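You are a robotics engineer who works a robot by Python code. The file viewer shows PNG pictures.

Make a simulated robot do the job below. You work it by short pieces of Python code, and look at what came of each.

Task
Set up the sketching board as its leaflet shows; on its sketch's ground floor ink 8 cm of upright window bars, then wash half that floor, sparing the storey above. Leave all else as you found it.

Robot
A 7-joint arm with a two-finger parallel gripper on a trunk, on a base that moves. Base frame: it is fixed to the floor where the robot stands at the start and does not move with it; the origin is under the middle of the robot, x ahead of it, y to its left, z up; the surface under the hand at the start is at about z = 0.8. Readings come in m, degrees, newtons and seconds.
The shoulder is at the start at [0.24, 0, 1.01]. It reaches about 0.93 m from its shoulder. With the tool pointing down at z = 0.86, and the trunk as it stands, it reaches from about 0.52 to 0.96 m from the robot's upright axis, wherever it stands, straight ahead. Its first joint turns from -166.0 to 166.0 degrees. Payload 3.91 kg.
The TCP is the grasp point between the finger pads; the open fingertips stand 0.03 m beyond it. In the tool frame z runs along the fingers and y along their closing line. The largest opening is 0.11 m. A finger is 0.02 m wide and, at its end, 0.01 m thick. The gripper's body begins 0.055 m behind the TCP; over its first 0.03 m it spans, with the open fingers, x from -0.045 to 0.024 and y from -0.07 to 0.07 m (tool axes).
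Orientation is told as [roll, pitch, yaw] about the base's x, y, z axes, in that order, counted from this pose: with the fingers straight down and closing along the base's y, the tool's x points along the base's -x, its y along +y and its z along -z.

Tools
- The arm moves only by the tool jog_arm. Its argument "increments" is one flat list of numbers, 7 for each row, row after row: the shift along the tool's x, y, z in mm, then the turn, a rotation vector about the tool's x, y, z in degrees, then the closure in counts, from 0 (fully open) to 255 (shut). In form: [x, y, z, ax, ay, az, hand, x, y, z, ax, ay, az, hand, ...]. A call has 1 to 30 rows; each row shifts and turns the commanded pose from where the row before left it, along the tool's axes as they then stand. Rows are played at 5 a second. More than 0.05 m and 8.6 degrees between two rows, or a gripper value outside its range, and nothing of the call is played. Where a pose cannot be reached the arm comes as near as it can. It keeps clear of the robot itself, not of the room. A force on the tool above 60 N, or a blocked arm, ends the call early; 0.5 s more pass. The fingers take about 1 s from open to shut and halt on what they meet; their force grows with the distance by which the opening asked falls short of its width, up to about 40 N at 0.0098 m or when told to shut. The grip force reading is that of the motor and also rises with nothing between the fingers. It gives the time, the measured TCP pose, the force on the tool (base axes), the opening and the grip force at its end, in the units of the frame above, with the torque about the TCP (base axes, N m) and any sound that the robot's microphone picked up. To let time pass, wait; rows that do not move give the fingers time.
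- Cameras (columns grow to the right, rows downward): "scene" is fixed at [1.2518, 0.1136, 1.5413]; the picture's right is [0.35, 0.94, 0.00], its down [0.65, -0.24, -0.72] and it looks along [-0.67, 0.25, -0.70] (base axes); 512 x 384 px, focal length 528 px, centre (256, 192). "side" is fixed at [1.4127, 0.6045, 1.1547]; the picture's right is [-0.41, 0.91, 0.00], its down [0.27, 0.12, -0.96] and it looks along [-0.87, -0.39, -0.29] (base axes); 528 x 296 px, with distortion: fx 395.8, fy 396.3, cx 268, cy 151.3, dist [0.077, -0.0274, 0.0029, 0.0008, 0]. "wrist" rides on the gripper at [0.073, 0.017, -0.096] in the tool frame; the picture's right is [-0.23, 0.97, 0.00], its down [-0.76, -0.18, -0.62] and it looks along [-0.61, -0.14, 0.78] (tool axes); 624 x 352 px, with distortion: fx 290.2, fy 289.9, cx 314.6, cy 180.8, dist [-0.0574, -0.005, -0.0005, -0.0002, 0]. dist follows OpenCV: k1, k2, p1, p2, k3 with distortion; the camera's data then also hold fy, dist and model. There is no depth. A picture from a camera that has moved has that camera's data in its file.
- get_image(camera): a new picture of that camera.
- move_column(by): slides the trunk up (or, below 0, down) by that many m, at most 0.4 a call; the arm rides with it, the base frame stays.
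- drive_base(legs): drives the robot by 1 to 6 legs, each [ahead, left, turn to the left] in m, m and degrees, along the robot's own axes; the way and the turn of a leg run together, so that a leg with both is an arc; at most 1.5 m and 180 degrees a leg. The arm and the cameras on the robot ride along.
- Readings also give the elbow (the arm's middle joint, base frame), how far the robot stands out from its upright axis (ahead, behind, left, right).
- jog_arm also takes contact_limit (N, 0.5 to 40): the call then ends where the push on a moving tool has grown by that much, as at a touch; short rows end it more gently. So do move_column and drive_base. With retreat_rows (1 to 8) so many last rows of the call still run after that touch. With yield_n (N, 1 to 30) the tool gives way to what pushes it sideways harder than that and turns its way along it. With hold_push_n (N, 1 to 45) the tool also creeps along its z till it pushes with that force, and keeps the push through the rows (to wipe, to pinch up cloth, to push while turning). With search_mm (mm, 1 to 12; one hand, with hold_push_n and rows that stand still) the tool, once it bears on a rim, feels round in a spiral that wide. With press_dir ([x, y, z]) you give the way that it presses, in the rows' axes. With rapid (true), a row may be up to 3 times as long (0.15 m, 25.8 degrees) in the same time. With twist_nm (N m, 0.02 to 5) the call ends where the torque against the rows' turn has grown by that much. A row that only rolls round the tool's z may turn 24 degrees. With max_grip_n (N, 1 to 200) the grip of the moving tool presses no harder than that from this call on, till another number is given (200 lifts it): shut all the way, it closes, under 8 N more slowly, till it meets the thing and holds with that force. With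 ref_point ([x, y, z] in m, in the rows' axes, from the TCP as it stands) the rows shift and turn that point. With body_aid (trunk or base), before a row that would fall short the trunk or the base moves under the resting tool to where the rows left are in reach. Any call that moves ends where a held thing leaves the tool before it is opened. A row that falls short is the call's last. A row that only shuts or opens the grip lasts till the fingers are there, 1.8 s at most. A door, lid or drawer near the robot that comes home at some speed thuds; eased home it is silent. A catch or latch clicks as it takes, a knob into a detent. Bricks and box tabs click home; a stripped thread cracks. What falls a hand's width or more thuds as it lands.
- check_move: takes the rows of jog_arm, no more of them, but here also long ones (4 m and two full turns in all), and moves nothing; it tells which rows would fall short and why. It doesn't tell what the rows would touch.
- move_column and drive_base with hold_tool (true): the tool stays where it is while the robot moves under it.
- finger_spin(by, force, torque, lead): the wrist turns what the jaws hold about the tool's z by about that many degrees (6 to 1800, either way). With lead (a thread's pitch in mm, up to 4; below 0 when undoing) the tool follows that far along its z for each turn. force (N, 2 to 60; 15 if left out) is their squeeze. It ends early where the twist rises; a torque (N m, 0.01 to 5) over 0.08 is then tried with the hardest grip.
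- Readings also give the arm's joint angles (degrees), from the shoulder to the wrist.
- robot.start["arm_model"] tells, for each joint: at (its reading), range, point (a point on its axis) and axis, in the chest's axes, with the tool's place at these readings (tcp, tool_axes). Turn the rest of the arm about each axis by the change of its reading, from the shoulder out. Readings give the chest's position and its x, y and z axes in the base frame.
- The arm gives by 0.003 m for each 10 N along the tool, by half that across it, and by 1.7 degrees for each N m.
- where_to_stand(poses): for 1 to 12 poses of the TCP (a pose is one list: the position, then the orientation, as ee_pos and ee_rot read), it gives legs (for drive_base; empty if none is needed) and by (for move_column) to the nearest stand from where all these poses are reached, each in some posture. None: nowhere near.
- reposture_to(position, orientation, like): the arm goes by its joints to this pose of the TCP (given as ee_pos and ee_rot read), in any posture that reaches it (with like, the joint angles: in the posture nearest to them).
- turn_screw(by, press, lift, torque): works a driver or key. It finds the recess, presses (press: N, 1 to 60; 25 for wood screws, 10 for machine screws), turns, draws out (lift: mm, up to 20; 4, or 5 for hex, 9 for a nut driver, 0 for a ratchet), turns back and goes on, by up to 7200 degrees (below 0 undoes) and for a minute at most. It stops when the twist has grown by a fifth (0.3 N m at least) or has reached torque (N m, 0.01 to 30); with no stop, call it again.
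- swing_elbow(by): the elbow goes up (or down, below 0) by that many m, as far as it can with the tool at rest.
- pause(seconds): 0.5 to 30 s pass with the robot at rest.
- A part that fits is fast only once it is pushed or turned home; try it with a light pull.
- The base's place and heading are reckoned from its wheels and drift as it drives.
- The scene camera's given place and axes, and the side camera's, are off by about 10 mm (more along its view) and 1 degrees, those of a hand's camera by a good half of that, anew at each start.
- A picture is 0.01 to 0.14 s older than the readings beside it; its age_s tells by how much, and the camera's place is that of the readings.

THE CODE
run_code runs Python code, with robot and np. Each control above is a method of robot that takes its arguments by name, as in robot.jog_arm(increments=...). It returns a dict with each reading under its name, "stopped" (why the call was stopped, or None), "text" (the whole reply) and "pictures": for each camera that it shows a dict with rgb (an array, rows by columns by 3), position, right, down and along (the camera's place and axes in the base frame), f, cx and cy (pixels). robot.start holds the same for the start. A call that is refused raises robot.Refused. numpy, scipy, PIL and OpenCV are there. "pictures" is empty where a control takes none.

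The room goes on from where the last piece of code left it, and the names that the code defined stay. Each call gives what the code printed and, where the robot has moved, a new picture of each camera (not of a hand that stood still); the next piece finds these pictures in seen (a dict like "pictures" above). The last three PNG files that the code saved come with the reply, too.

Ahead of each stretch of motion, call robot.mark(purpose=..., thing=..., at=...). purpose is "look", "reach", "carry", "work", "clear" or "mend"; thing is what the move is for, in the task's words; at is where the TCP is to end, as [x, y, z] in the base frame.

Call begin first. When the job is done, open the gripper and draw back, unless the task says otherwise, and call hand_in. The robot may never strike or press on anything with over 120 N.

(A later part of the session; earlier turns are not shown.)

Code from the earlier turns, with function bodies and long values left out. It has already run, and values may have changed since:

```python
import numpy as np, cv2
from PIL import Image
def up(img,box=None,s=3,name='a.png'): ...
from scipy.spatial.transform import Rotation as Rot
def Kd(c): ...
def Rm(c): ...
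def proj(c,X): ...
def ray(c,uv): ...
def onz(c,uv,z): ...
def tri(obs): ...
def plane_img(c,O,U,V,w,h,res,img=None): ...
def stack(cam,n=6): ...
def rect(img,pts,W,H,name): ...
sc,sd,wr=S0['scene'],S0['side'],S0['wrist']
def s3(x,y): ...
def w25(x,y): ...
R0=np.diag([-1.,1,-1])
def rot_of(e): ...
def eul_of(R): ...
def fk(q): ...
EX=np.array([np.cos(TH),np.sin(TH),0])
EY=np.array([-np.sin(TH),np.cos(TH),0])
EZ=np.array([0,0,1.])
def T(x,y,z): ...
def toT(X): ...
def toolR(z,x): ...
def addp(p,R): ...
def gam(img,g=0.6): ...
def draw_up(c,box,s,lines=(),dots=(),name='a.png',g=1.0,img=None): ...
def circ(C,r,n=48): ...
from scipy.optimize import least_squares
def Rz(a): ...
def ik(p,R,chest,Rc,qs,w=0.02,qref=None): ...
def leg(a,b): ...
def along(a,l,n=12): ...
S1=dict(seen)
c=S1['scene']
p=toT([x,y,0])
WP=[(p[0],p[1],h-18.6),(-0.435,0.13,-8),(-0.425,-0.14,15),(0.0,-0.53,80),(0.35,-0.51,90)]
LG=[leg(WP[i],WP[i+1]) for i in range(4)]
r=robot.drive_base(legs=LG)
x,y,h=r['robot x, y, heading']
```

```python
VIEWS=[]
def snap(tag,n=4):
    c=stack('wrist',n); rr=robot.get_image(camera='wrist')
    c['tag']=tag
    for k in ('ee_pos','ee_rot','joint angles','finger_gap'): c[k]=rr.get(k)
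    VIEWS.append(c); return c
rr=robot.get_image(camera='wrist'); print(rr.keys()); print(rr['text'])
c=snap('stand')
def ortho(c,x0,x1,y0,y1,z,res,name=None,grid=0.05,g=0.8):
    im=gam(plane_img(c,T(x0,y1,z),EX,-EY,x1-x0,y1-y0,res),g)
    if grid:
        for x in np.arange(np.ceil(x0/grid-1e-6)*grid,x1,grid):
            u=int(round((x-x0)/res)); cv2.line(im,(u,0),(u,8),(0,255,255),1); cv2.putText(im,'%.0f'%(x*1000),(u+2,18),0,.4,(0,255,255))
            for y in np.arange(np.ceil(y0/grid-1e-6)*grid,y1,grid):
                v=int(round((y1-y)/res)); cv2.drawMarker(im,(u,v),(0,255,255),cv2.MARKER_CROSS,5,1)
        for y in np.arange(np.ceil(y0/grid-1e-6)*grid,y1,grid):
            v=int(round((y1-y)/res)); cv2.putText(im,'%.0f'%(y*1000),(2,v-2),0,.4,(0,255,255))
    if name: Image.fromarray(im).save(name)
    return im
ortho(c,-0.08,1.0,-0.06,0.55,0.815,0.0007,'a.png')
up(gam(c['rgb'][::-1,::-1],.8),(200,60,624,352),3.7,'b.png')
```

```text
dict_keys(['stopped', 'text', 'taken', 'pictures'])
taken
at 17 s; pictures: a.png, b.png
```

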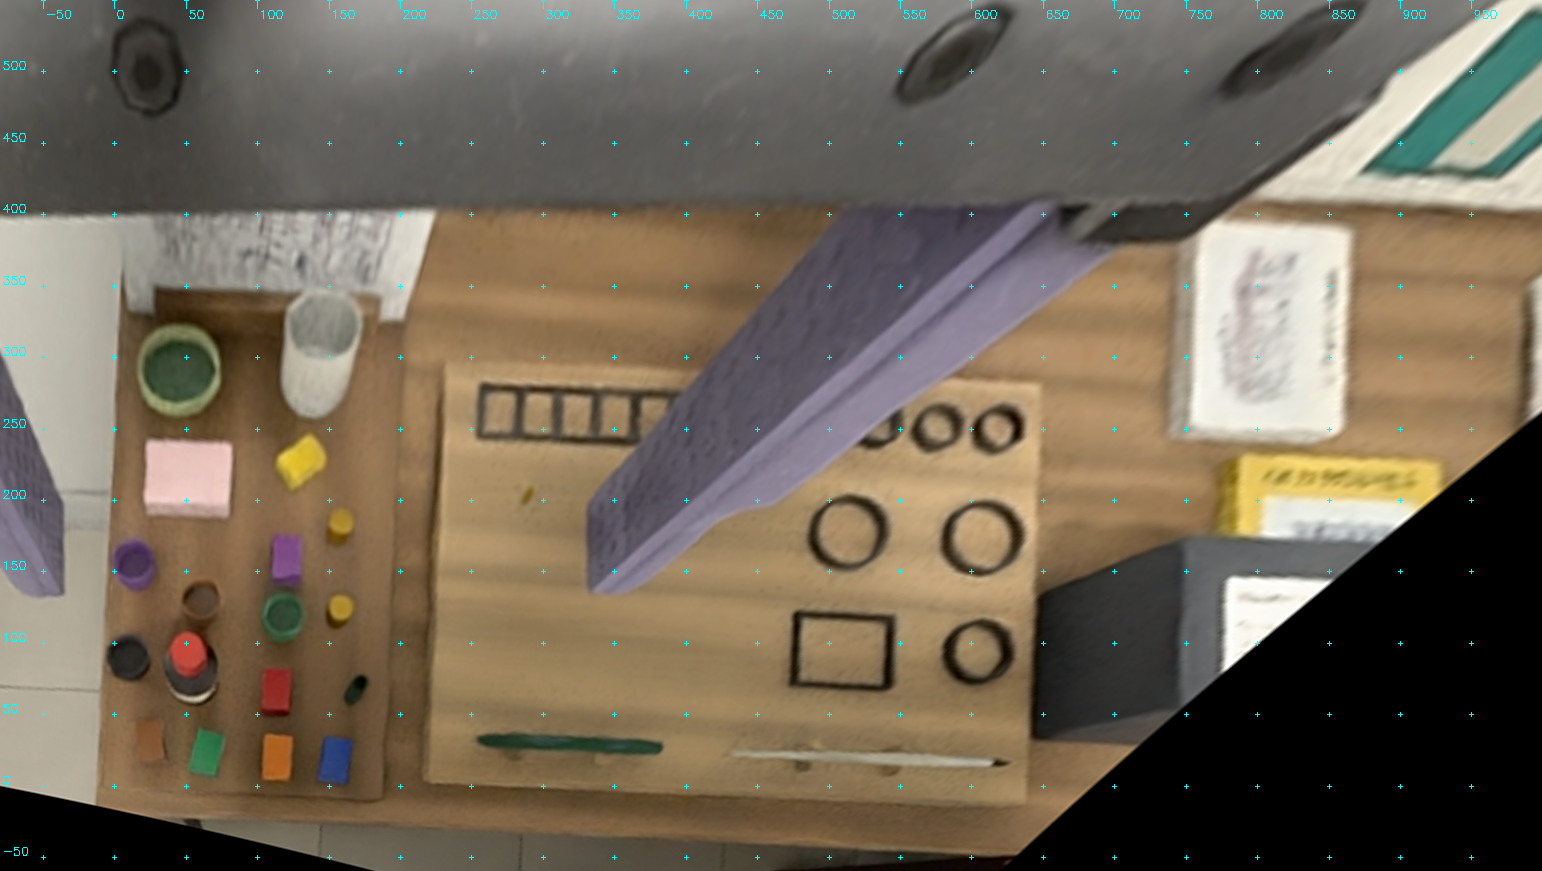

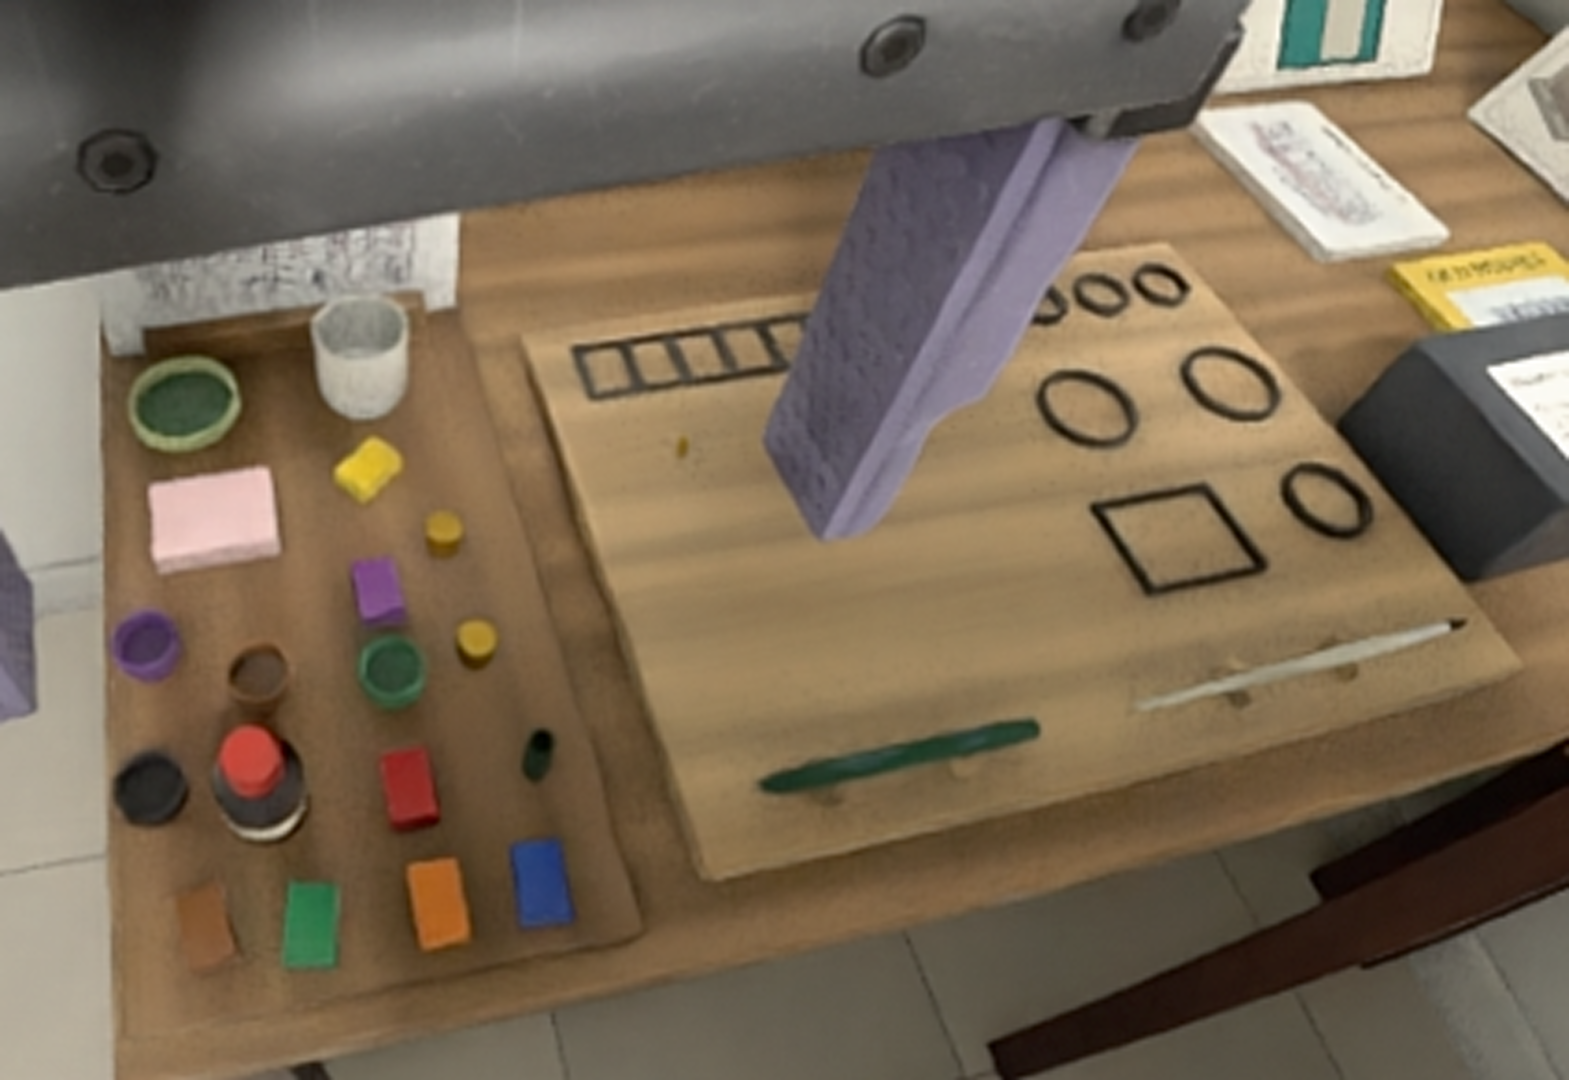

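```python
from scipy.spatial.transform import Slerp
ST={'r':r,'g':0}
def cur():
    r=ST['r']; return np.array(r['ee_pos'],float),rot_of(r['ee_rot'])
def path_rows(wps,p0=None,R0_=None,g0=None,v=0.04,w=7.5,rad=0.04,ease=True,end_still=0):
    """wps: list of (p,R,grip). Rounded polyline, eased."""
    if p0 is None: p0,R0_=cur()
    g0=ST['g'] if g0 is None else g0
    Ps=[np.array(p0)];Rs=[R0_];Gs=[g0];Vs=[]
    for wp in wps:
        Ps.append(np.array(wp[0],float)); Rs.append(Rs[-1] if wp[1] is None else wp[1]); Gs.append(Gs[-1] if len(wp)<3 or wp[2] is None else wp[2]); Vs.append(wp[3] if len(wp)>3 else v)
    n=len(Ps)-1
    L=[np.linalg.norm(Ps[i+1]-Ps[i]) for i in range(n)]
    A=[np.degrees(Rot.from_matrix(Rs[i].T@Rs[i+1]).magnitude()) for i in range(n)]
    D=[max(L[i]/Vs[i],A[i]/w,0.3) for i in range(n)]
    tk=np.r_[0,np.cumsum(D)]
    N=600; ts=np.linspace(0,tk[-1],N)
    Pp=np.c_[[np.interp(ts,tk,np.array(Ps)[:,j]) for j in range(3)]].T
    for i in range(1,n):
        h=min(rad/max(L[i-1]/D[i-1],1e-6),rad/max(L[i]/D[i],1e-6),D[i-1]*.5,D[i]*.5)
        if h<=0: continue
        a=Ps[i]+(Ps[i-1]-Ps[i])*h/D[i-1]; b=Ps[i]+(Ps[i+1]-Ps[i])*h/D[i]
        m=(ts>tk[i]-h)&(ts<tk[i]+h); u=((ts[m]-tk[i]+h)/(2*h))[:,None]
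        Pp[m]=(1-u)**2*a+2*u*(1-u)*Ps[i]+u*u*b
    sl=Slerp(tk,Rot.from_matrix(Rs))
    Tt=tk[-1]
    if ease:
        M=int(np.ceil(Tt+1.0)); wts=np.ones(M)
        if M>=3: wts[0]=.55; wts[-1]=.45
    else:
        M=max(1,int(np.ceil(Tt-1e-6))); wts=np.ones(M)
    tt=np.minimum(np.cumsum(wts)/wts.sum()*Tt,Tt)
    rows=[];p=Ps[0];R=Rs[0];poses=[]
    for t in tt:
        pn=np.array([np.interp(t,ts,Pp[:,j]) for j in range(3)]); Rn=sl(t).as_matrix()
        rows.append(np.r_[R.T@(pn-p)*1000,np.degrees(Rot.from_matrix(R.T@Rn).as_rotvec()),round(float(np.interp(t,tk,Gs)))]); p,R=pn,Rn; poses.append((p,R))
    for i in range(end_still): rows.append(np.r_[np.zeros(6),Gs[-1]])
    return np.array(rows),poses
def flat(rows): return [round(float(x),3) for x in np.asarray(rows).ravel()]
def show(r,full=False):
    p=np.array(r['ee_pos']);R=rot_of(r['ee_rot'])
    B=np.array([EX,EY,EZ])
    print('t',r['t'],'T',np.round(toT(p)*1000,1),'z',np.round(B@R[:,2],3),'x',np.round(B@R[:,0],3),'F',r['contact_force'],'gap',r['finger_gap'],'gf',r['grip_force'],'q',np.round(r['joint angles']).astype(int),'el',np.round(toT(r['elbow']),2),'STOP' if r['stopped'] else '',r['stopped'] or '')
    std=('t:','ee_pos','ee_rot','contact_force','moment','finger_gap','grip_force','joint angles','elbow','trunk travel','robot x','stands out','chest','stops so far')
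    ex=[l for l in r['text'].split('\n') if full or not l.startswith(std)]
    if ex: print('   ',' | '.join(ex))
def jog(rows,**kw):
    rows=np.asarray(rows)
    chunks=[rows] if len(rows)<=30 else np.array_split(rows,int(np.ceil(len(rows)/30)))
    for ch in chunks:
        r=robot.jog_arm(increments=flat(ch),**kw); ST['r']=r; ST['g']=float(ch[-1][6]); show(r)
        if r['stopped']: break
    return r
def go(wps,v=0.04,w=7.5,rad=0.04,ease=True,end_still=0,**kw):
    rows,_=path_rows(wps,v=v,w=w,rad=rad,ease=ease,end_still=end_still); return jog(rows,**kw)
def chk(wps,**kw):
    rows,_=path_rows(wps,**kw); print(len(rows),robot.check_move(increments=flat(rows[:30]))['text'])
def snap(tag,n=4):
    c=stack('wrist',n); c['tag']=tag; c['p'],c['R']=cur(); c['gap']=ST['r']['finger_gap']; VIEWS.append(c); return c
VIEWS.clear(); c=snap('stand')
def ax(v,deg): return Rot.from_rotvec(np.asarray(v)*np.radians(deg)).as_matrix()
print('chair foot',toT(onz(c,(623-(200+1000/3.7),351-(60+1060/3.7)),0)))
R2=ax(EX,22)@toolR(-EZ,-EY); p2=T(0.12,0.17,1.0)
chk([(p2,R2,0)])
robot.mark(purpose='reach',thing='sketch sheet',at=list(p2))
r=go([(p2,R2,0)]); c=snap('face')
up(gam(c['rgb'][::-1,::-1],.9),None,2.5,'a.png')
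```

```text
chair foot [ 0.7116508  -0.09106012  0.        ]
8 every row is in reach
t 19.2 T [121.9 171.6 999.7] z [-0.001  0.373 -0.928] x [-0.002 -0.928 -0.373] F [0.6, -0.4, 0.5] gap 0.1102 gf 0.0 q [  29   99  -85  119 -102   90  -90] el [0.48 0.06 1.19]  
    joints allow a turn about the tool's z of: [270.0, -80.0]
at 19 s; pictures: scene, wrist, side, a.png
```

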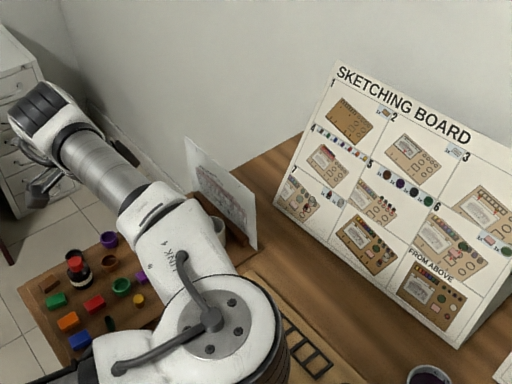

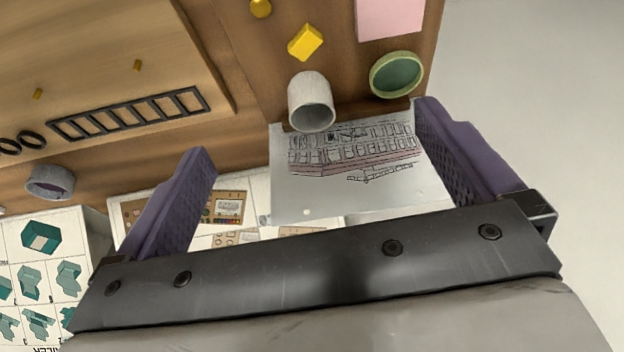

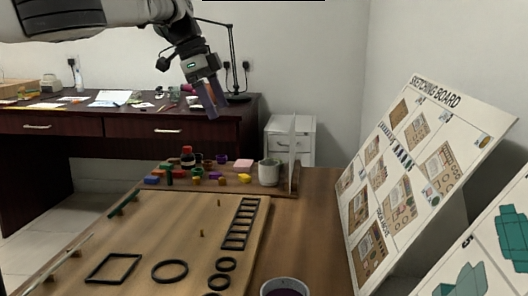

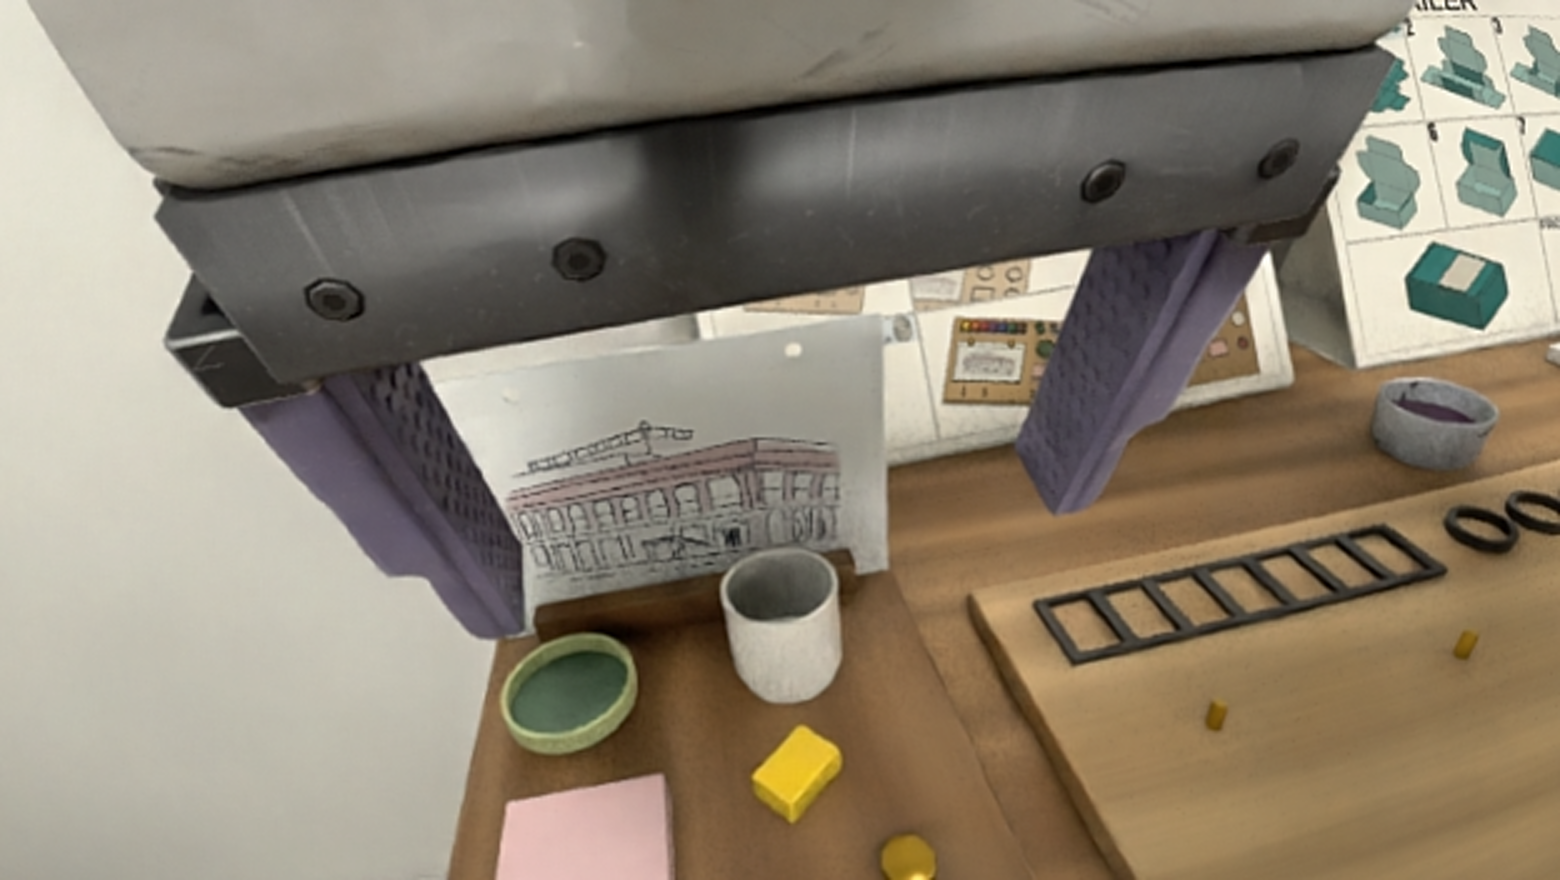

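```python
RSTD=toolR(-EZ,-EX)
p3=T(0.28,0.19,0.97)
robot.mark(purpose='reach',thing='sketch sheet',at=list(T(0.27,0.335,0.93)))
r=go([(p3,RSTD,0)]); c=snap('pins')
up(gam(c['rgb'],.9),None,2.5,'a.png')
```

```text
t 22.5 T [280.1 189.  970.6] z [ 0.002 -0.007 -1.   ] x [-1.     0.002 -0.002] F [-0.1, -0.3, -0.5] gap 0.1102 gf 0.1 q [ 48  90 -83 112 -87  97 -26] el [ 0.58 -0.    1.13]  
    joints allow a turn about the tool's z of: [200.0, -140.0]
at 23 s; pictures: scene, wrist, side, a.png
```

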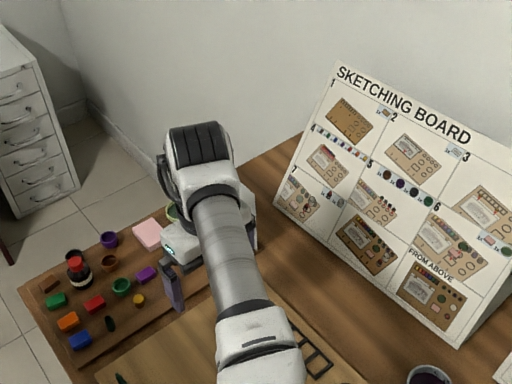

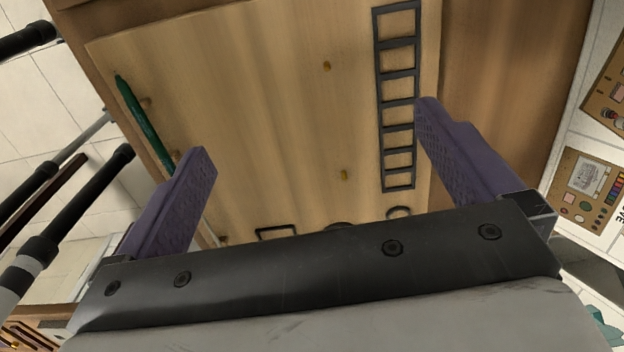

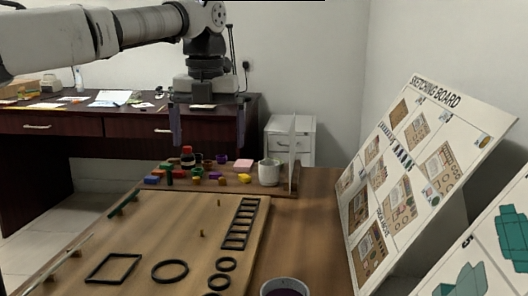

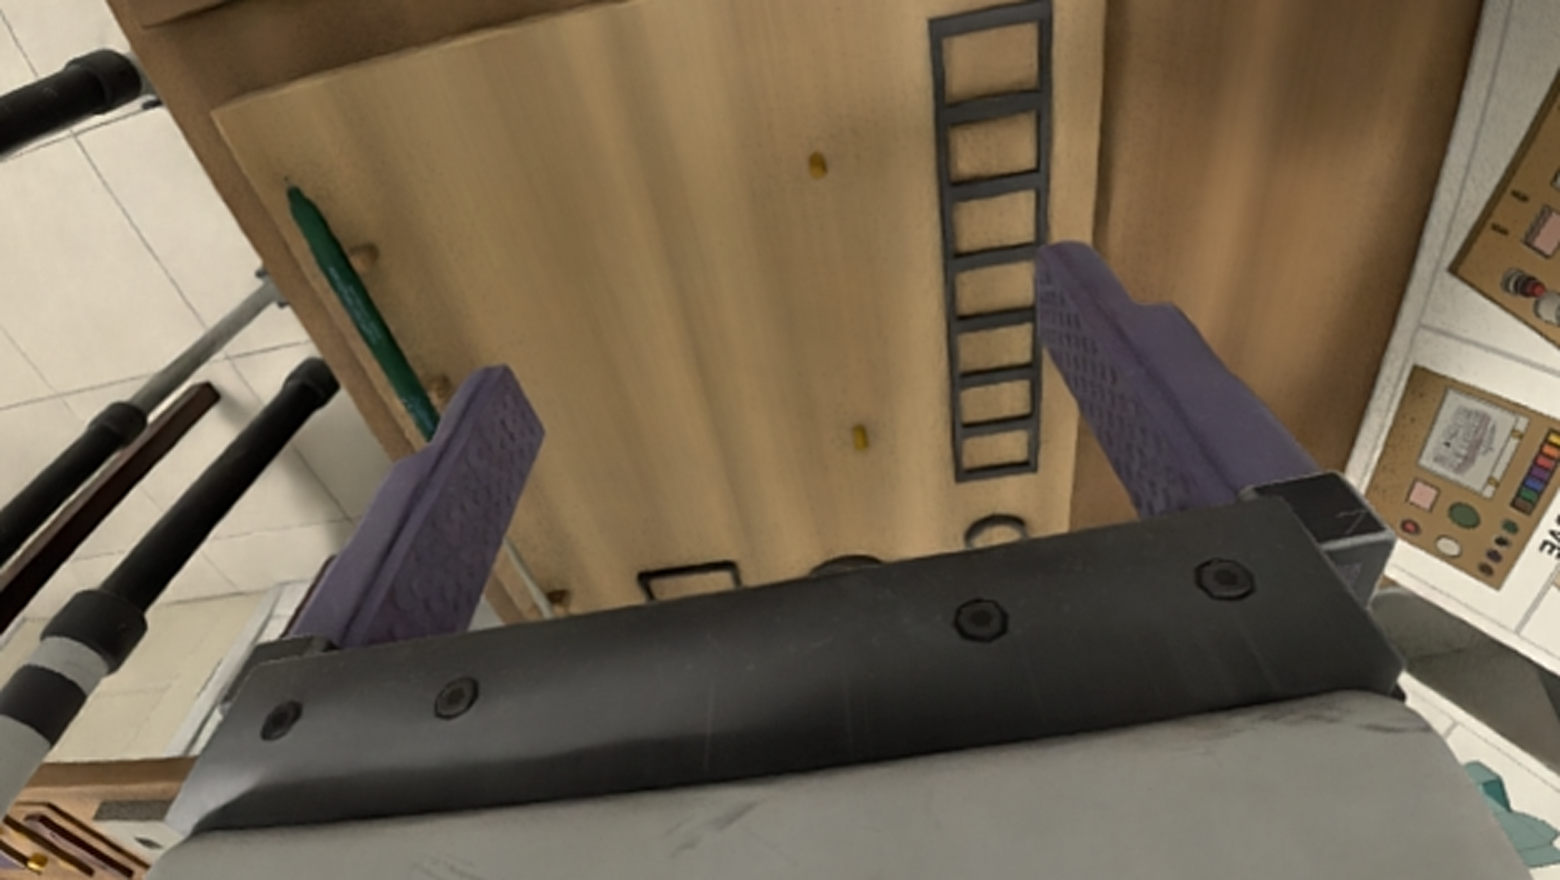

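```python
def Rp(a): return ax(EY,a)@RSTD   # a>0: fingers point toward -x'
print(np.round(np.array([EX,EY,EZ])@Rp(40),2))
p4=T(0.31,0.27,0.945)
chk([(p4,Rp(40),60),(T(0.26,0.335,0.92),Rp(75),150)])
r=go([(p4,Rp(40),60)]); c=snap('mid')
up(gam(c['rgb'],.9),None,2.5,'a.png')
up(gam(VIEWS[2]['rgb'],.9),(540,130,624,245),10,'b.png')
```

```text
[[-0.77 -0.   -0.64]
 [ 0.    1.    0.  ]
 [ 0.64  0.   -0.77]]
12 every row is in reach
t 24.6 T [308.4 271.  944.8] z [-0.644  0.004 -0.765] x [-0.765 -0.008  0.644] F [0.2, 0.1, 0.4] gap 0.0889 gf 0.1 q [ 55  70 -74  93 -77  83 -55] el [ 0.6  -0.04  1.01]  
    joints allow a turn about the tool's z of: [270.0, -110.0]
at 25 s; pictures: scene, wrist, side, a.png, b.png
```

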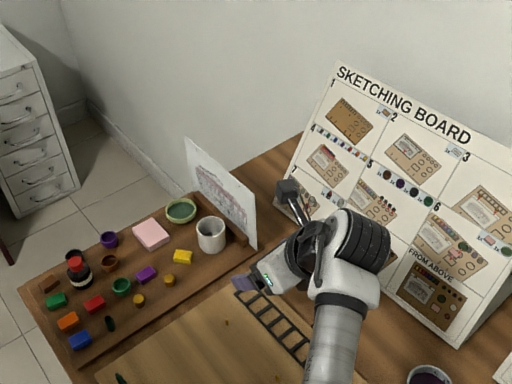

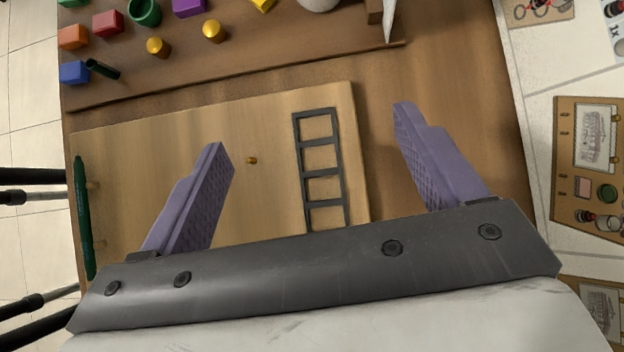

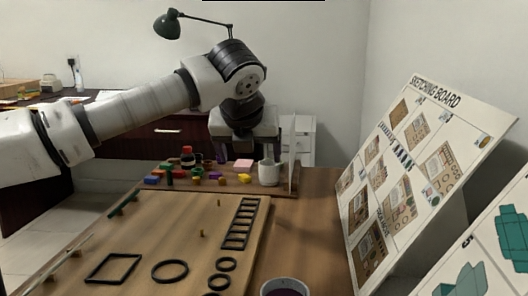

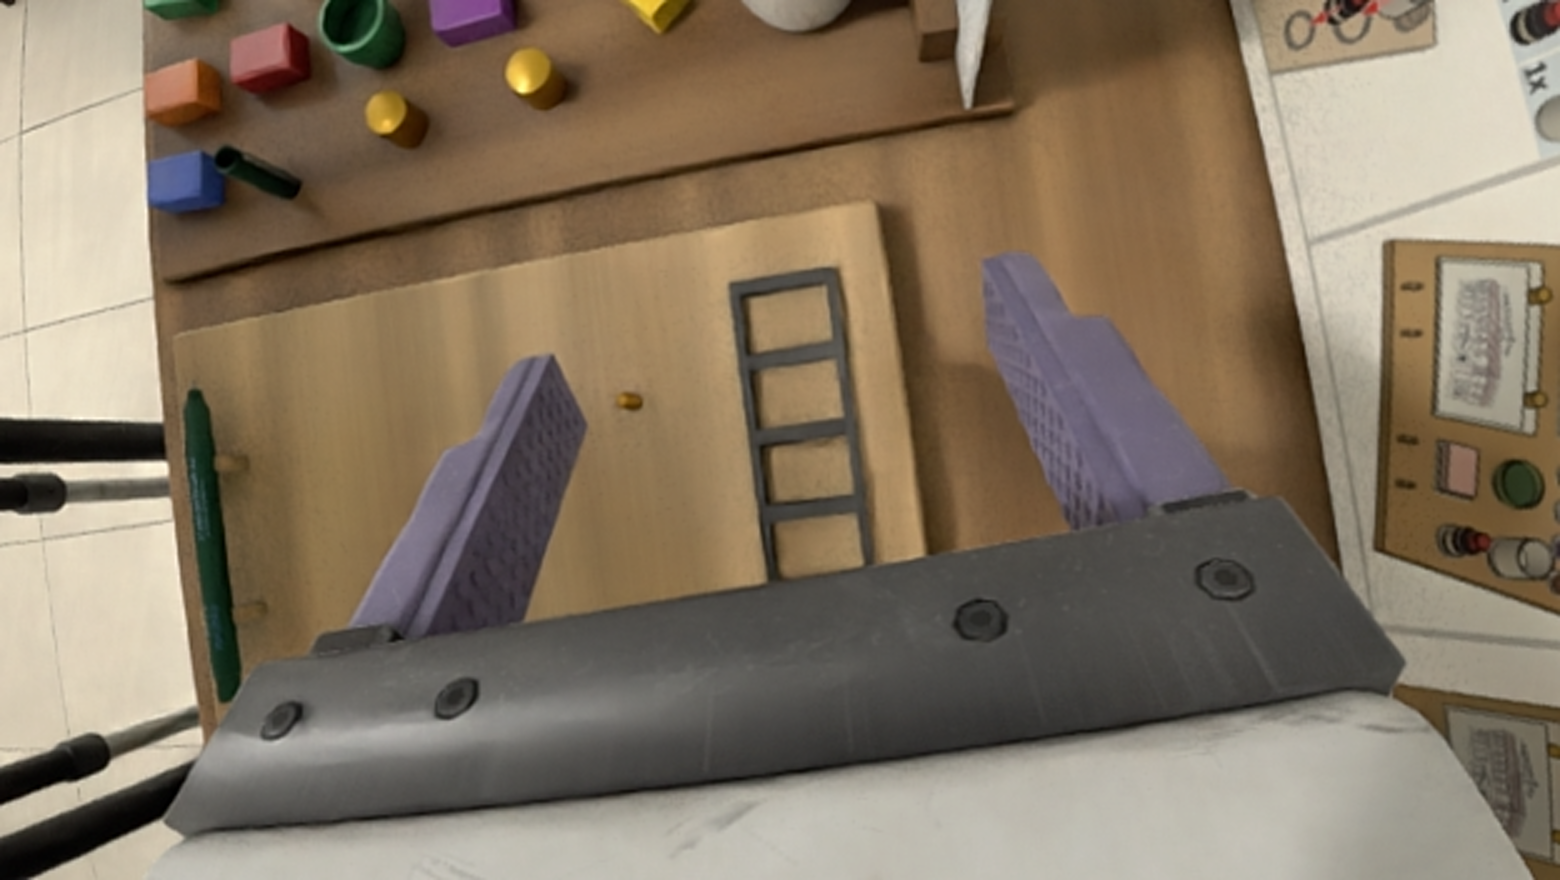

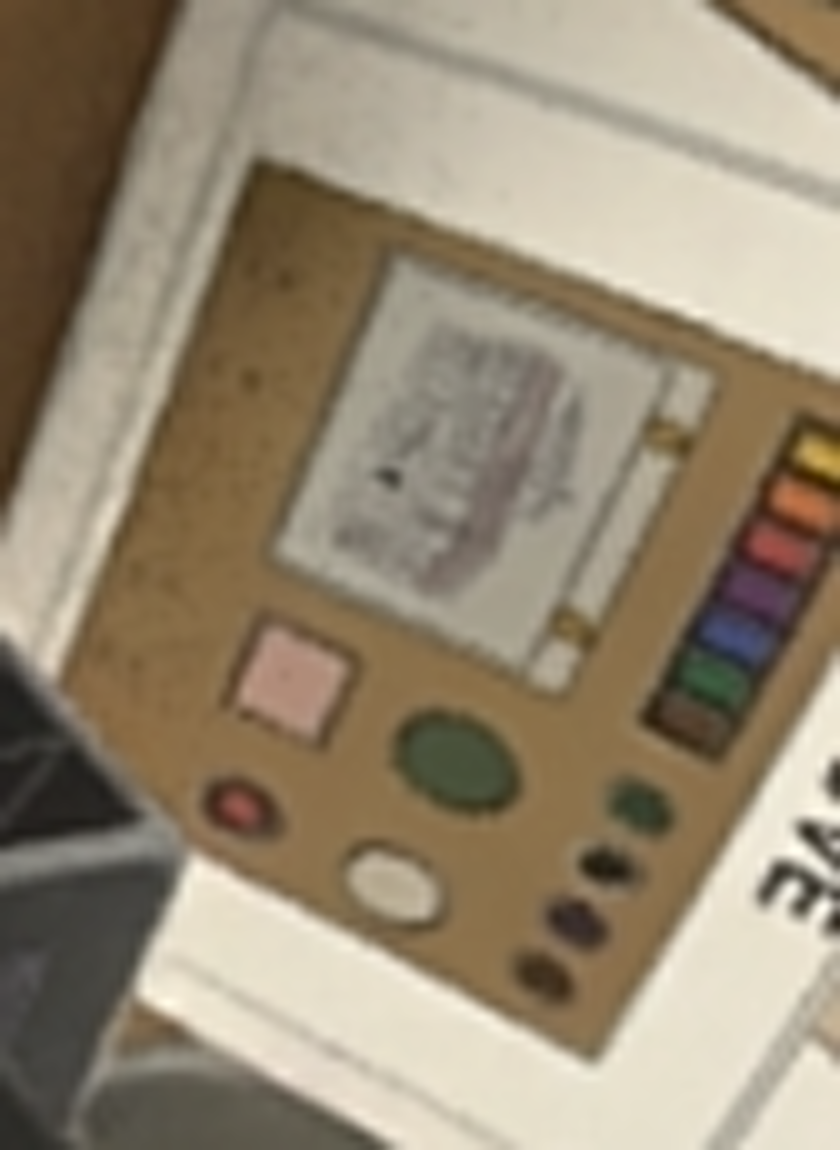

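```python
ims=[ortho(VIEWS[i],0.21,0.50,0.17,0.32,0.812,0.0004,grid=0.02) for i in range(4)]
Image.fromarray(np.vstack([np.hstack(ims[:2]),np.hstack(ims[2:])])).save('a.png')
for c in VIEWS:
    print(c['tag'],np.round(c['R'].T@(c['position']-c['p'])*1000,2),np.round(Rm(c)@c['R'],4).tolist())
c=VIEWS[2]
def tp(c,pts): return c['p']+np.array(pts)@c['R'].T
L=[]
for s in (-1,1):
    g=c['gap']/2*s
    L.append((tp(c,[[.01,g,-.03],[.01,g,.03],[-.01,g,.03],[-.01,g,-.03]]),(0,255,255)))
    L.append((tp(c,[[.01,g,.03],[.01,g+.01*s,.03],[.01,g+.01*s,.0]]),(0,255,255)))
draw_up(c,(120,70,520,270),4,L,name='b.png',g=.7)
```

```text
stand [ 71.61  15.73 -94.2 ] [[-0.2269, 0.9739, 0.0003], [-0.7611, -0.177, -0.6241], [-0.6078, -0.1419, 0.7813]]
face [ 73.65  17.2  -96.07] [[-0.2286, 0.9736, -0.0012], [-0.7602, -0.1794, -0.6245], [-0.6081, -0.1417, 0.7811]]
pins [ 74.32  18.14 -94.96] [[-0.2263, 0.974, -0.0026], [-0.7611, -0.1784, -0.6235], [-0.6078, -0.139, 0.7818]]
mid [ 72.23  16.98 -94.58] [[-0.2287, 0.9736, -0.0021], [-0.7613, -0.1802, -0.6227], [-0.6066, -0.1407, 0.7824]]
at 25 s; pictures: a.png, b.png
```

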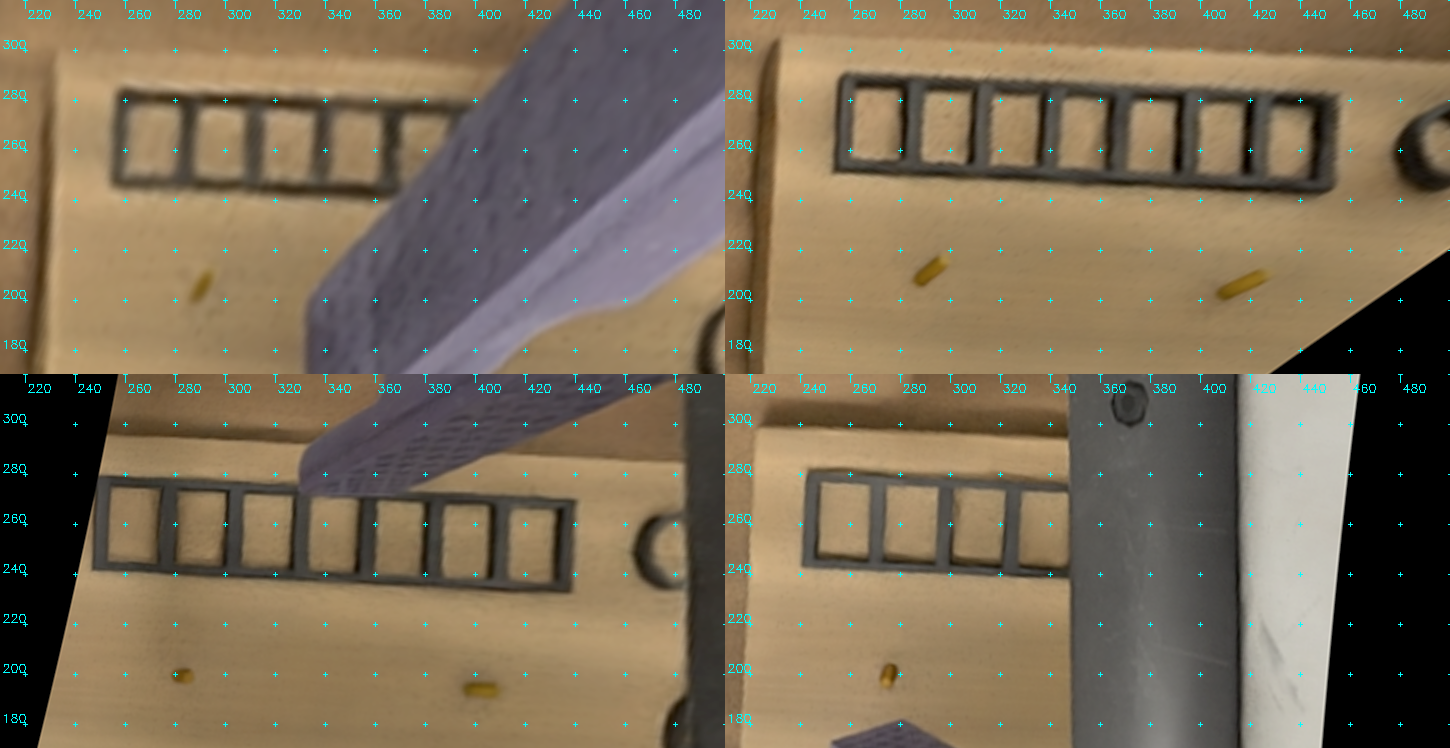

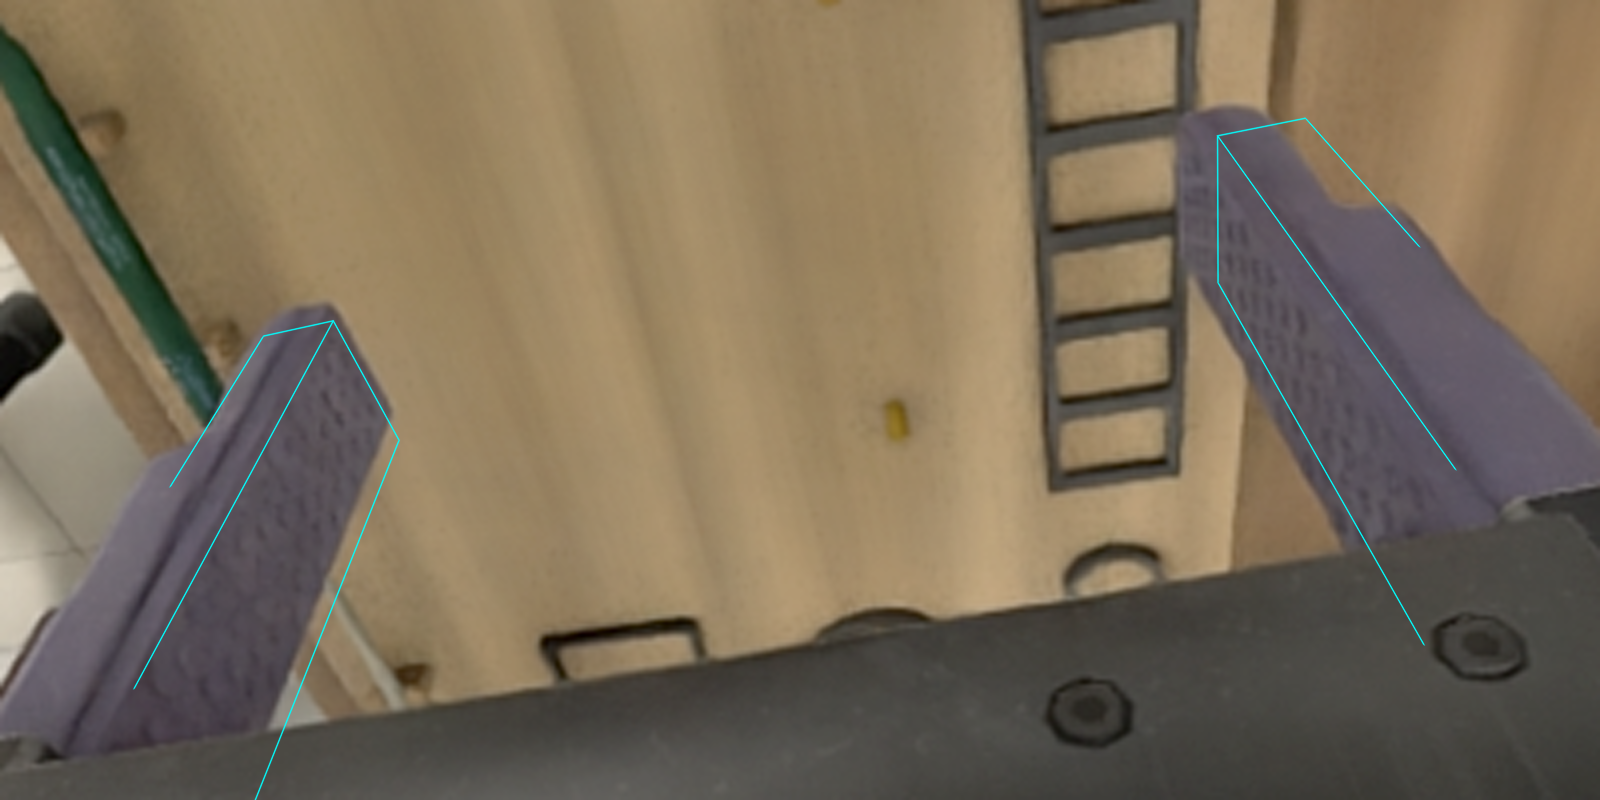

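```python
r=ST['r']; print(r['text']); 
for k,c in r['pictures'].items(): print(k,c['position'],c['age_s'])
print(seen['wrist']['position'],seen['wrist']['right'],VIEWS[-1]['position'],VIEWS[-1]['right'])
def fkr(r):
    p,R,_,_=fk(np.array(r['joint angles'])); Rc=np.array(r['chest axes']).T
    return np.array(r['chest position'])+Rc@p,Rc@R
p,R=fkr(r); print(p,r['ee_pos'],eul_of(R),r['ee_rot'])
p,R=fkr(robot.start); print(p,robot.start['ee_pos'],eul_of(R))
c=robot.start['pictures']['wrist']; print(R0.T@(c['position']-np.array(robot.start['ee_pos'])), Rm(c)@R0, wr['position'])
c=r['pictures'].get('wrist')
if c is not None:
    R=rot_of(r['ee_rot']); print(R.T@(c['position']-np.array(r['ee_pos'])),Rm(c)@R)
```

```text
t: 24.6
ee_pos: [0.8209, 0.2852, 0.9448]
ee_rot: [0.6, 40.1, 19.2]
contact_force: [0.2, 0.1, 0.4]
moment: [0.0, 0.0, 0.0]
finger_gap: 0.0889
grip_force: 0.1
joint angles: [54.9, 70.1, -73.7, 93.1, -76.8, 83.2, -55.1]
elbow: [1.1958, 0.0815, 1.0109]
joints allow a turn about the tool's z of: [270.0, -110.0]
trunk travel left (down, up): [-0.643, 0.039]
robot x, y, heading: [1.1006, -0.4402, 108.5]
stands out: [0.837, 0.34, 0.34, 0.34]
chest position: [1.0537, -0.3091, 1.1258]
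chest axes: [[-0.3174, 0.9483, 0.0], [-0.9483, -0.3174, 0.0], [0.0, 0.0, 1.0]]
stops so far: 1
[0.8211 0.3022 1.0638] [-0.1474  0.9795 -0.1379] [0.8211 0.3022 1.0638] [-0.1474  0.9795 -0.1379]
[0.82228504 0.28536514 0.94566298] [0.8209, 0.2852, 0.9448] [ 0.62207601 40.06319923 19.16008234] [0.6, 40.1, 19.2]
[0.49786188 0.24716227 1.03878839] [0.4974, 0.2466, 1.0392] [0.04438094 0.04136576 0.02297842]
[ 0.0719  0.0178 -0.0945] [[-0.2273  0.9738  0.0013]
 [-0.7618 -0.177  -0.623 ]
 [-0.6066 -0.1427  0.7821]] [0.4255 0.2644 1.1337]
at 25 s; pictures: none, as the robot has not moved
```

```python
RC0=np.mean([Rm(c)@c['R'] for c in VIEWS]+[Rm(wr)@R0],0); U_,_,V_=np.linalg.svd(RC0); RC0=U_@V_   # rows: cam axes in tool frame
TC0=np.array([0.073,0.017,-0.0955])
def orthon(M): U_,_,V_=np.linalg.svd(M); return U_@V_
def tool_est(c):
    R1=orthon(Rm(c).T@RC0); R=orthon(R1+c['R']); p1=c['position']-R@TC0
    return (p1+c['p'])/2,R
def mkcam(c,p,R,he):
    Rc=Rot.from_rotvec(he[3:]).as_matrix()@RC0.T   # cam axes as columns in tool frame
    W=R@Rc; d=dict(c); d['position']=p+R@(TC0+he[:3]); d['right'],d['down'],d['along']=W[:,0],W[:,1],W[:,2]; d['tp']=p; d['tR']=R; return d
def vcam(c,he,dv=np.zeros(6)):
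    if 'est' not in c: c['est']=tool_est(c)
    p,R=c['est']; return mkcam(c,p+dv[:3],Rot.from_rotvec(dv[3:]).as_matrix()@R,he)
def fcam(c,dv):
    d=dict(c); W=Rot.from_rotvec(dv[3:]).as_matrix()@orthon(Rm(c)).T; d['position']=c['position']+dv[:3]; d['right'],d['down'],d['along']=W[:,0],W[:,1],W[:,2]; return d
def o2p(i,u,v): return proj(VIEWS[i],T(0.21+u*.0004,0.32-v*.0004,0.812))[0]
def u25(x,y): return w25(x,y)
def f25(x,y): return np.array([623,351])-w25(x,y)
def f37(x,y): return np.array([623-200,351-60])-(np.array([x,y])+.5)/3.7+.5
OB={'BL':[(0,o2p(0,118,89)),(1,o2p(1,115,73)),(2,o2p(2,97,103)),(3,o2p(3,83,97)),('sc',s3(754,847)),('sd',s3(781,595))],
'FL':[(0,o2p(0,112,186)),(1,o2p(1,109,173)),(2,o2p(2,92,196)),(3,o2p(3,76,192)),('sc',s3(703,882)),('sd',s3(727,593))],
'BR':[(1,o2p(1,613,95)),(2,o2p(2,576,126)),('sc',s3(1000,1095)),('sd',s3(733,748))],
'FR':[(1,o2p(1,608,192)),(2,o2p(2,572,219)),('sc',s3(947,1138)),('sd',s3(664,745))],
'pin1':[(0,o2p(0,202,287)),(1,o2p(1,206,271)),(2,o2p(2,183,302)),(3,o2p(3,164,301)),('sc',s3(681,966)),('sd',s3(656,606))],
'pin2':[(1,o2p(1,517,284)),(2,o2p(2,481,316)),('sc',s3(832,1133)),('sd',s3(605,698))],
'cap1':[(0,f37(444,528)),(1,f25(908,859)),(3,u25(528,72)),('sc',s3(508,833)),('sd',s3(667,535))],
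'cap2':[(0,f37(476,638)),(3,u25(386,114)),('sc',s3(418,895)),('sd',s3(588,533))],
'bFL':[(0,f37(705,874)),(2,u25(214,111)),(3,u25(175,337)),('sc',s3(284,1124))],
'bBL':[(0,f37(521,338)),(1,f25(972,595)),(3,u25(876,201)),('sc',s3(756,811)),('sd',s3(812,588))],
'cup':[(0,f37(360,324)),(1,f25(779,583)),('sc',s3(633,677)),('sd',s3(807,487))],
'dish':[(0,f37(185,398)),(1,f25(569,686)),('sc',s3(543,626))],
'shBR':[(0,f37(456,306)),(1,f25(888,571)),(3,u25(969,107)),('sc',s3(773,753)),('sd',s3(870,582))],
'shTR':[(1,f25(882,315)),('sc',s3(766,583)),('sd',s3(872,390))],
'pentip':[(0,f37(759,786)),(2,u25(292,186)),(3,u25(194,389)),('sc',s3(349,1120))],
'pcap':[(0,f37(542,742)),(3,u25(227,158)),('sc',s3(326,955))],
'ring1':[(1,f25(1480,528)),(2,u25(996,533)),('sd',s3(679,791))],
}
FING=[(2,-1,.01,u25(505,366)),(2,-1,-.01,u25(545,432)),(2,1,.01,u25(1035,250)),(2,1,-.01,u25(1038,337)),(3,-1,.01,u25(553,354)),(3,-1,-.01,u25(587,425)),(3,1,.01,u25(982,261)),(3,1,-.01,u25(985,346))]
names=list(OB); nv=len(VIEWS)
def unpack(x):
    he=x[:6]; cams={i:vcam(VIEWS[i],he,x[6+6*i:12+6*i]) for i in range(nv)}; o=6+6*nv
    cams['sc']=fcam(sc,x[o:o+6]); cams['sd']=fcam(sd,x[o+6:o+12]); return he,cams,x[o+12:].reshape(-1,3)
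def res(x,fw=1.):
    he,cams,X=unpack(x); out=[]
    for n,P_ in zip(names,X):
        for k,uv in OB[n]: out+=list((proj(cams[k],P_)[0]-uv)/0.8)
    for i,s,xx,uv in FING:
        c=cams[i]; out+=list(fw*(proj(c,c['tp']+c['tR']@[xx,s*c['gap']/2,.03])[0]-uv)/1.5)
    out+=list(he[:3]/.005)+list(he[3:]/np.radians(.6))
    for i in range(nv): out+=list(x[6+6*i:9+6*i]/.0006)+list(x[9+6*i:12+6*i]/np.radians(.1))
    o=6+6*nv
    for j in (0,6): out+=list(x[o+j:o+j+3]/.03)+list(x[o+j+3:o+j+6]/np.radians(2.5))
    return np.array(out)
X0=[tri([((VIEWS[k] if isinstance(k,int) else {'sc':sc,'sd':sd}[k]),uv) for k,uv in OB[n]])[0] for n in names]
for fw in (0.,1.):
    s=least_squares(res,np.r_[np.zeros(6+6*nv+12),np.ravel(X0)],args=(fw,),x_scale=1e-3,loss='soft_l1')
    he,cams,X=unpack(s.x); cov=np.linalg.inv(s.jac.T@s.jac)
    print('cost',s.cost,'he',np.round(he[:3]*1000,2),np.round(np.degrees(he[3:]),2),'sd',np.round(np.sqrt(np.diag(cov))[:3]*1000,2),np.round(np.degrees(np.sqrt(np.diag(cov))[3:6]),2))
    print('fing',[np.round(proj(cams[i],cams[i]['tp']+cams[i]['tR']@[xx,s_*cams[i]['gap']/2,.03])[0]-uv,1).tolist() for i,s_,xx,uv in FING])
for n,P_ in zip(names,X): print(n,np.round(toT(P_)*1000,1),[(k,np.round(proj(cams[k],P_)[0]-uv,1).tolist()) for k,uv in OB[n]])
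print(np.round(s.x[6:6+6*nv+12].reshape(-1,6)*[1000,1000,1000,57.3,57.3,57.3],2))
XBA=s.x.copy()
```

```text
cost 17.856085340115897 he [  2.64   1.44 -11.35] [-0.88 -0.44  0.17] sd [1.56 1.82 2.13] [0.2  0.24 0.26]
fing [[4.8, -6.0], [4.2, -3.7], [-1.4, -5.9], [-1.5, -5.9], [3.6, -5.4], [4.3, -4.6], [-1.6, -5.7], [-0.1, -5.4]]
cost 22.195781953728584 he [ 3.47  2.38 -6.2 ] [-0.75 -0.66 -0.08] sd [0.7  0.65 0.84] [0.19 0.19 0.19]
fing [[0.8, -1.0], [0.7, 1.4], [-0.4, -0.5], [-0.8, -0.1], [-0.0, -0.4], [1.2, 0.7], [-1.2, -0.3], [0.1, 0.3]]
BL [247.9 285.7 819.1] [(0, [0.1, -0.6]), (1, [-0.6, -0.8]), (2, [0.6, 0.1]), (3, [-0.5, -0.3]), ('sc', [0.4, -0.5]), ('sd', [0.6, -0.0])]
FL [245.8 247.9 818.5] [(0, [0.2, -0.2]), (1, [0.3, 0.3]), (2, [0.1, -0.0]), (3, [-0.1, 0.7]), ('sc', [-0.7, 0.1]), ('sd', [0.3, -0.1])]
BR [440.4 276.2 820.4] [(1, [-0.2, -0.0]), (2, [0.0, -0.3]), ('sc', [0.5, -0.3]), ('sd', [-0.4, -0.1])]
FR [438.9 239.1 820. ] [(1, [0.3, 0.4]), (2, [0.3, -0.2]), ('sc', [-0.2, 1.1]), ('sd', [-0.7, -0.2])]
pin1 [280.7 205.6 822.8] [(0, [-0.1, 0.6]), (1, [-0.1, -0.2]), (2, [0.1, -0.3]), (3, [-0.3, 0.1]), ('sc', [0.2, -0.3]), ('sd', [0.0, 0.4])]
pin2 [399.5 200.2 823.1] [(1, [-0.3, -0.2]), (2, [0.4, 0.1]), ('sc', [-0.4, -0.2]), ('sd', [0.3, 0.2])]
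cap1 [150.1 188.1 821.3] [(0, [0.1, 0.5]), (1, [-0.4, -0.5]), (3, [0.3, -0.8]), ('sc', [0.4, 0.3]), ('sd', [-0.2, -0.3])]
cap2 [150.1 127.4 820.7] [(0, [-0.3, 0.2]), (3, [0.2, -0.4]), ('sc', [-0.1, 0.5]), ('sd', [-0.2, -0.0])]
bFL [212.9   8.4 813.3] [(0, [-0.7, 0.3]), (2, [-0.4, -0.5]), (3, [0.3, 0.4]), ('sc', [0.1, 0.0])]
bBL [226.5 304.5 814.1] [(0, [-0.4, 0.2]), (1, [0.1, -0.0]), (3, [-0.1, 0.1]), ('sc', [-0.3, -0.4]), ('sd', [0.1, 0.4])]
cup [132.6 294.5 857.6] [(0, [-0.0, -0.4]), (1, [0.1, -0.0]), ('sc', [0.3, 0.2]), ('sd', [0.2, -0.7])]
dish [ 36.3 294.7 825.8] [(0, [0.1, -0.2]), (1, [0.0, 0.2]), ('sc', [-0.0, 0.2])]
shBR [197.4 344.  806.7] [(0, [0.4, -0.2]), (1, [0.4, 1.0]), (3, [-0.3, 0.5]), ('sc', [-0.1, -0.4]), ('sd', [0.0, 0.5])]
shTR [197.6 342.2 950. ] [(1, [0.3, 0.2]), ('sc', [0.3, 0.3]), ('sd', [-0.4, 0.0])]
pentip [241.4  31.5 829.3] [(0, [-0.1, -0.2]), (2, [-0.0, -0.0]), (3, [0.0, 0.1]), ('sc', [0.0, -0.2])]
pcap [159.6  68.3 837.7] [(0, [0.4, 0.4]), (3, [0.0, 0.4]), ('sc', [-0.4, -0.1])]
ring1 [479.8 255.7 820.1] [(1, [0.4, -0.6]), (2, [-0.2, 1.4]), ('sd', [0.3, -0.1])]
[[ 8.000e-02  1.900e-01  7.000e-02  2.000e-02 -3.000e-02  2.000e-02]
 [ 2.000e-02 -2.900e-01 -1.000e-01 -2.000e-02  3.000e-02  0.000e+00]
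 [-1.480e+00  6.200e-01  2.800e-01  3.000e-02  4.000e-02 -3.000e-02]
 [ 6.900e-01 -4.100e-01 -2.400e-01 -0.000e+00 -4.000e-02  2.000e-02]
 [-6.140e+00 -2.140e+01  4.330e+00 -1.060e+00 -1.500e-01 -2.630e+00]
 [ 2.051e+01 -2.679e+01  3.500e+00  3.800e-01 -7.900e-01 -1.450e+00]]
at 25 s; pictures: none, as the robot has not moved
```

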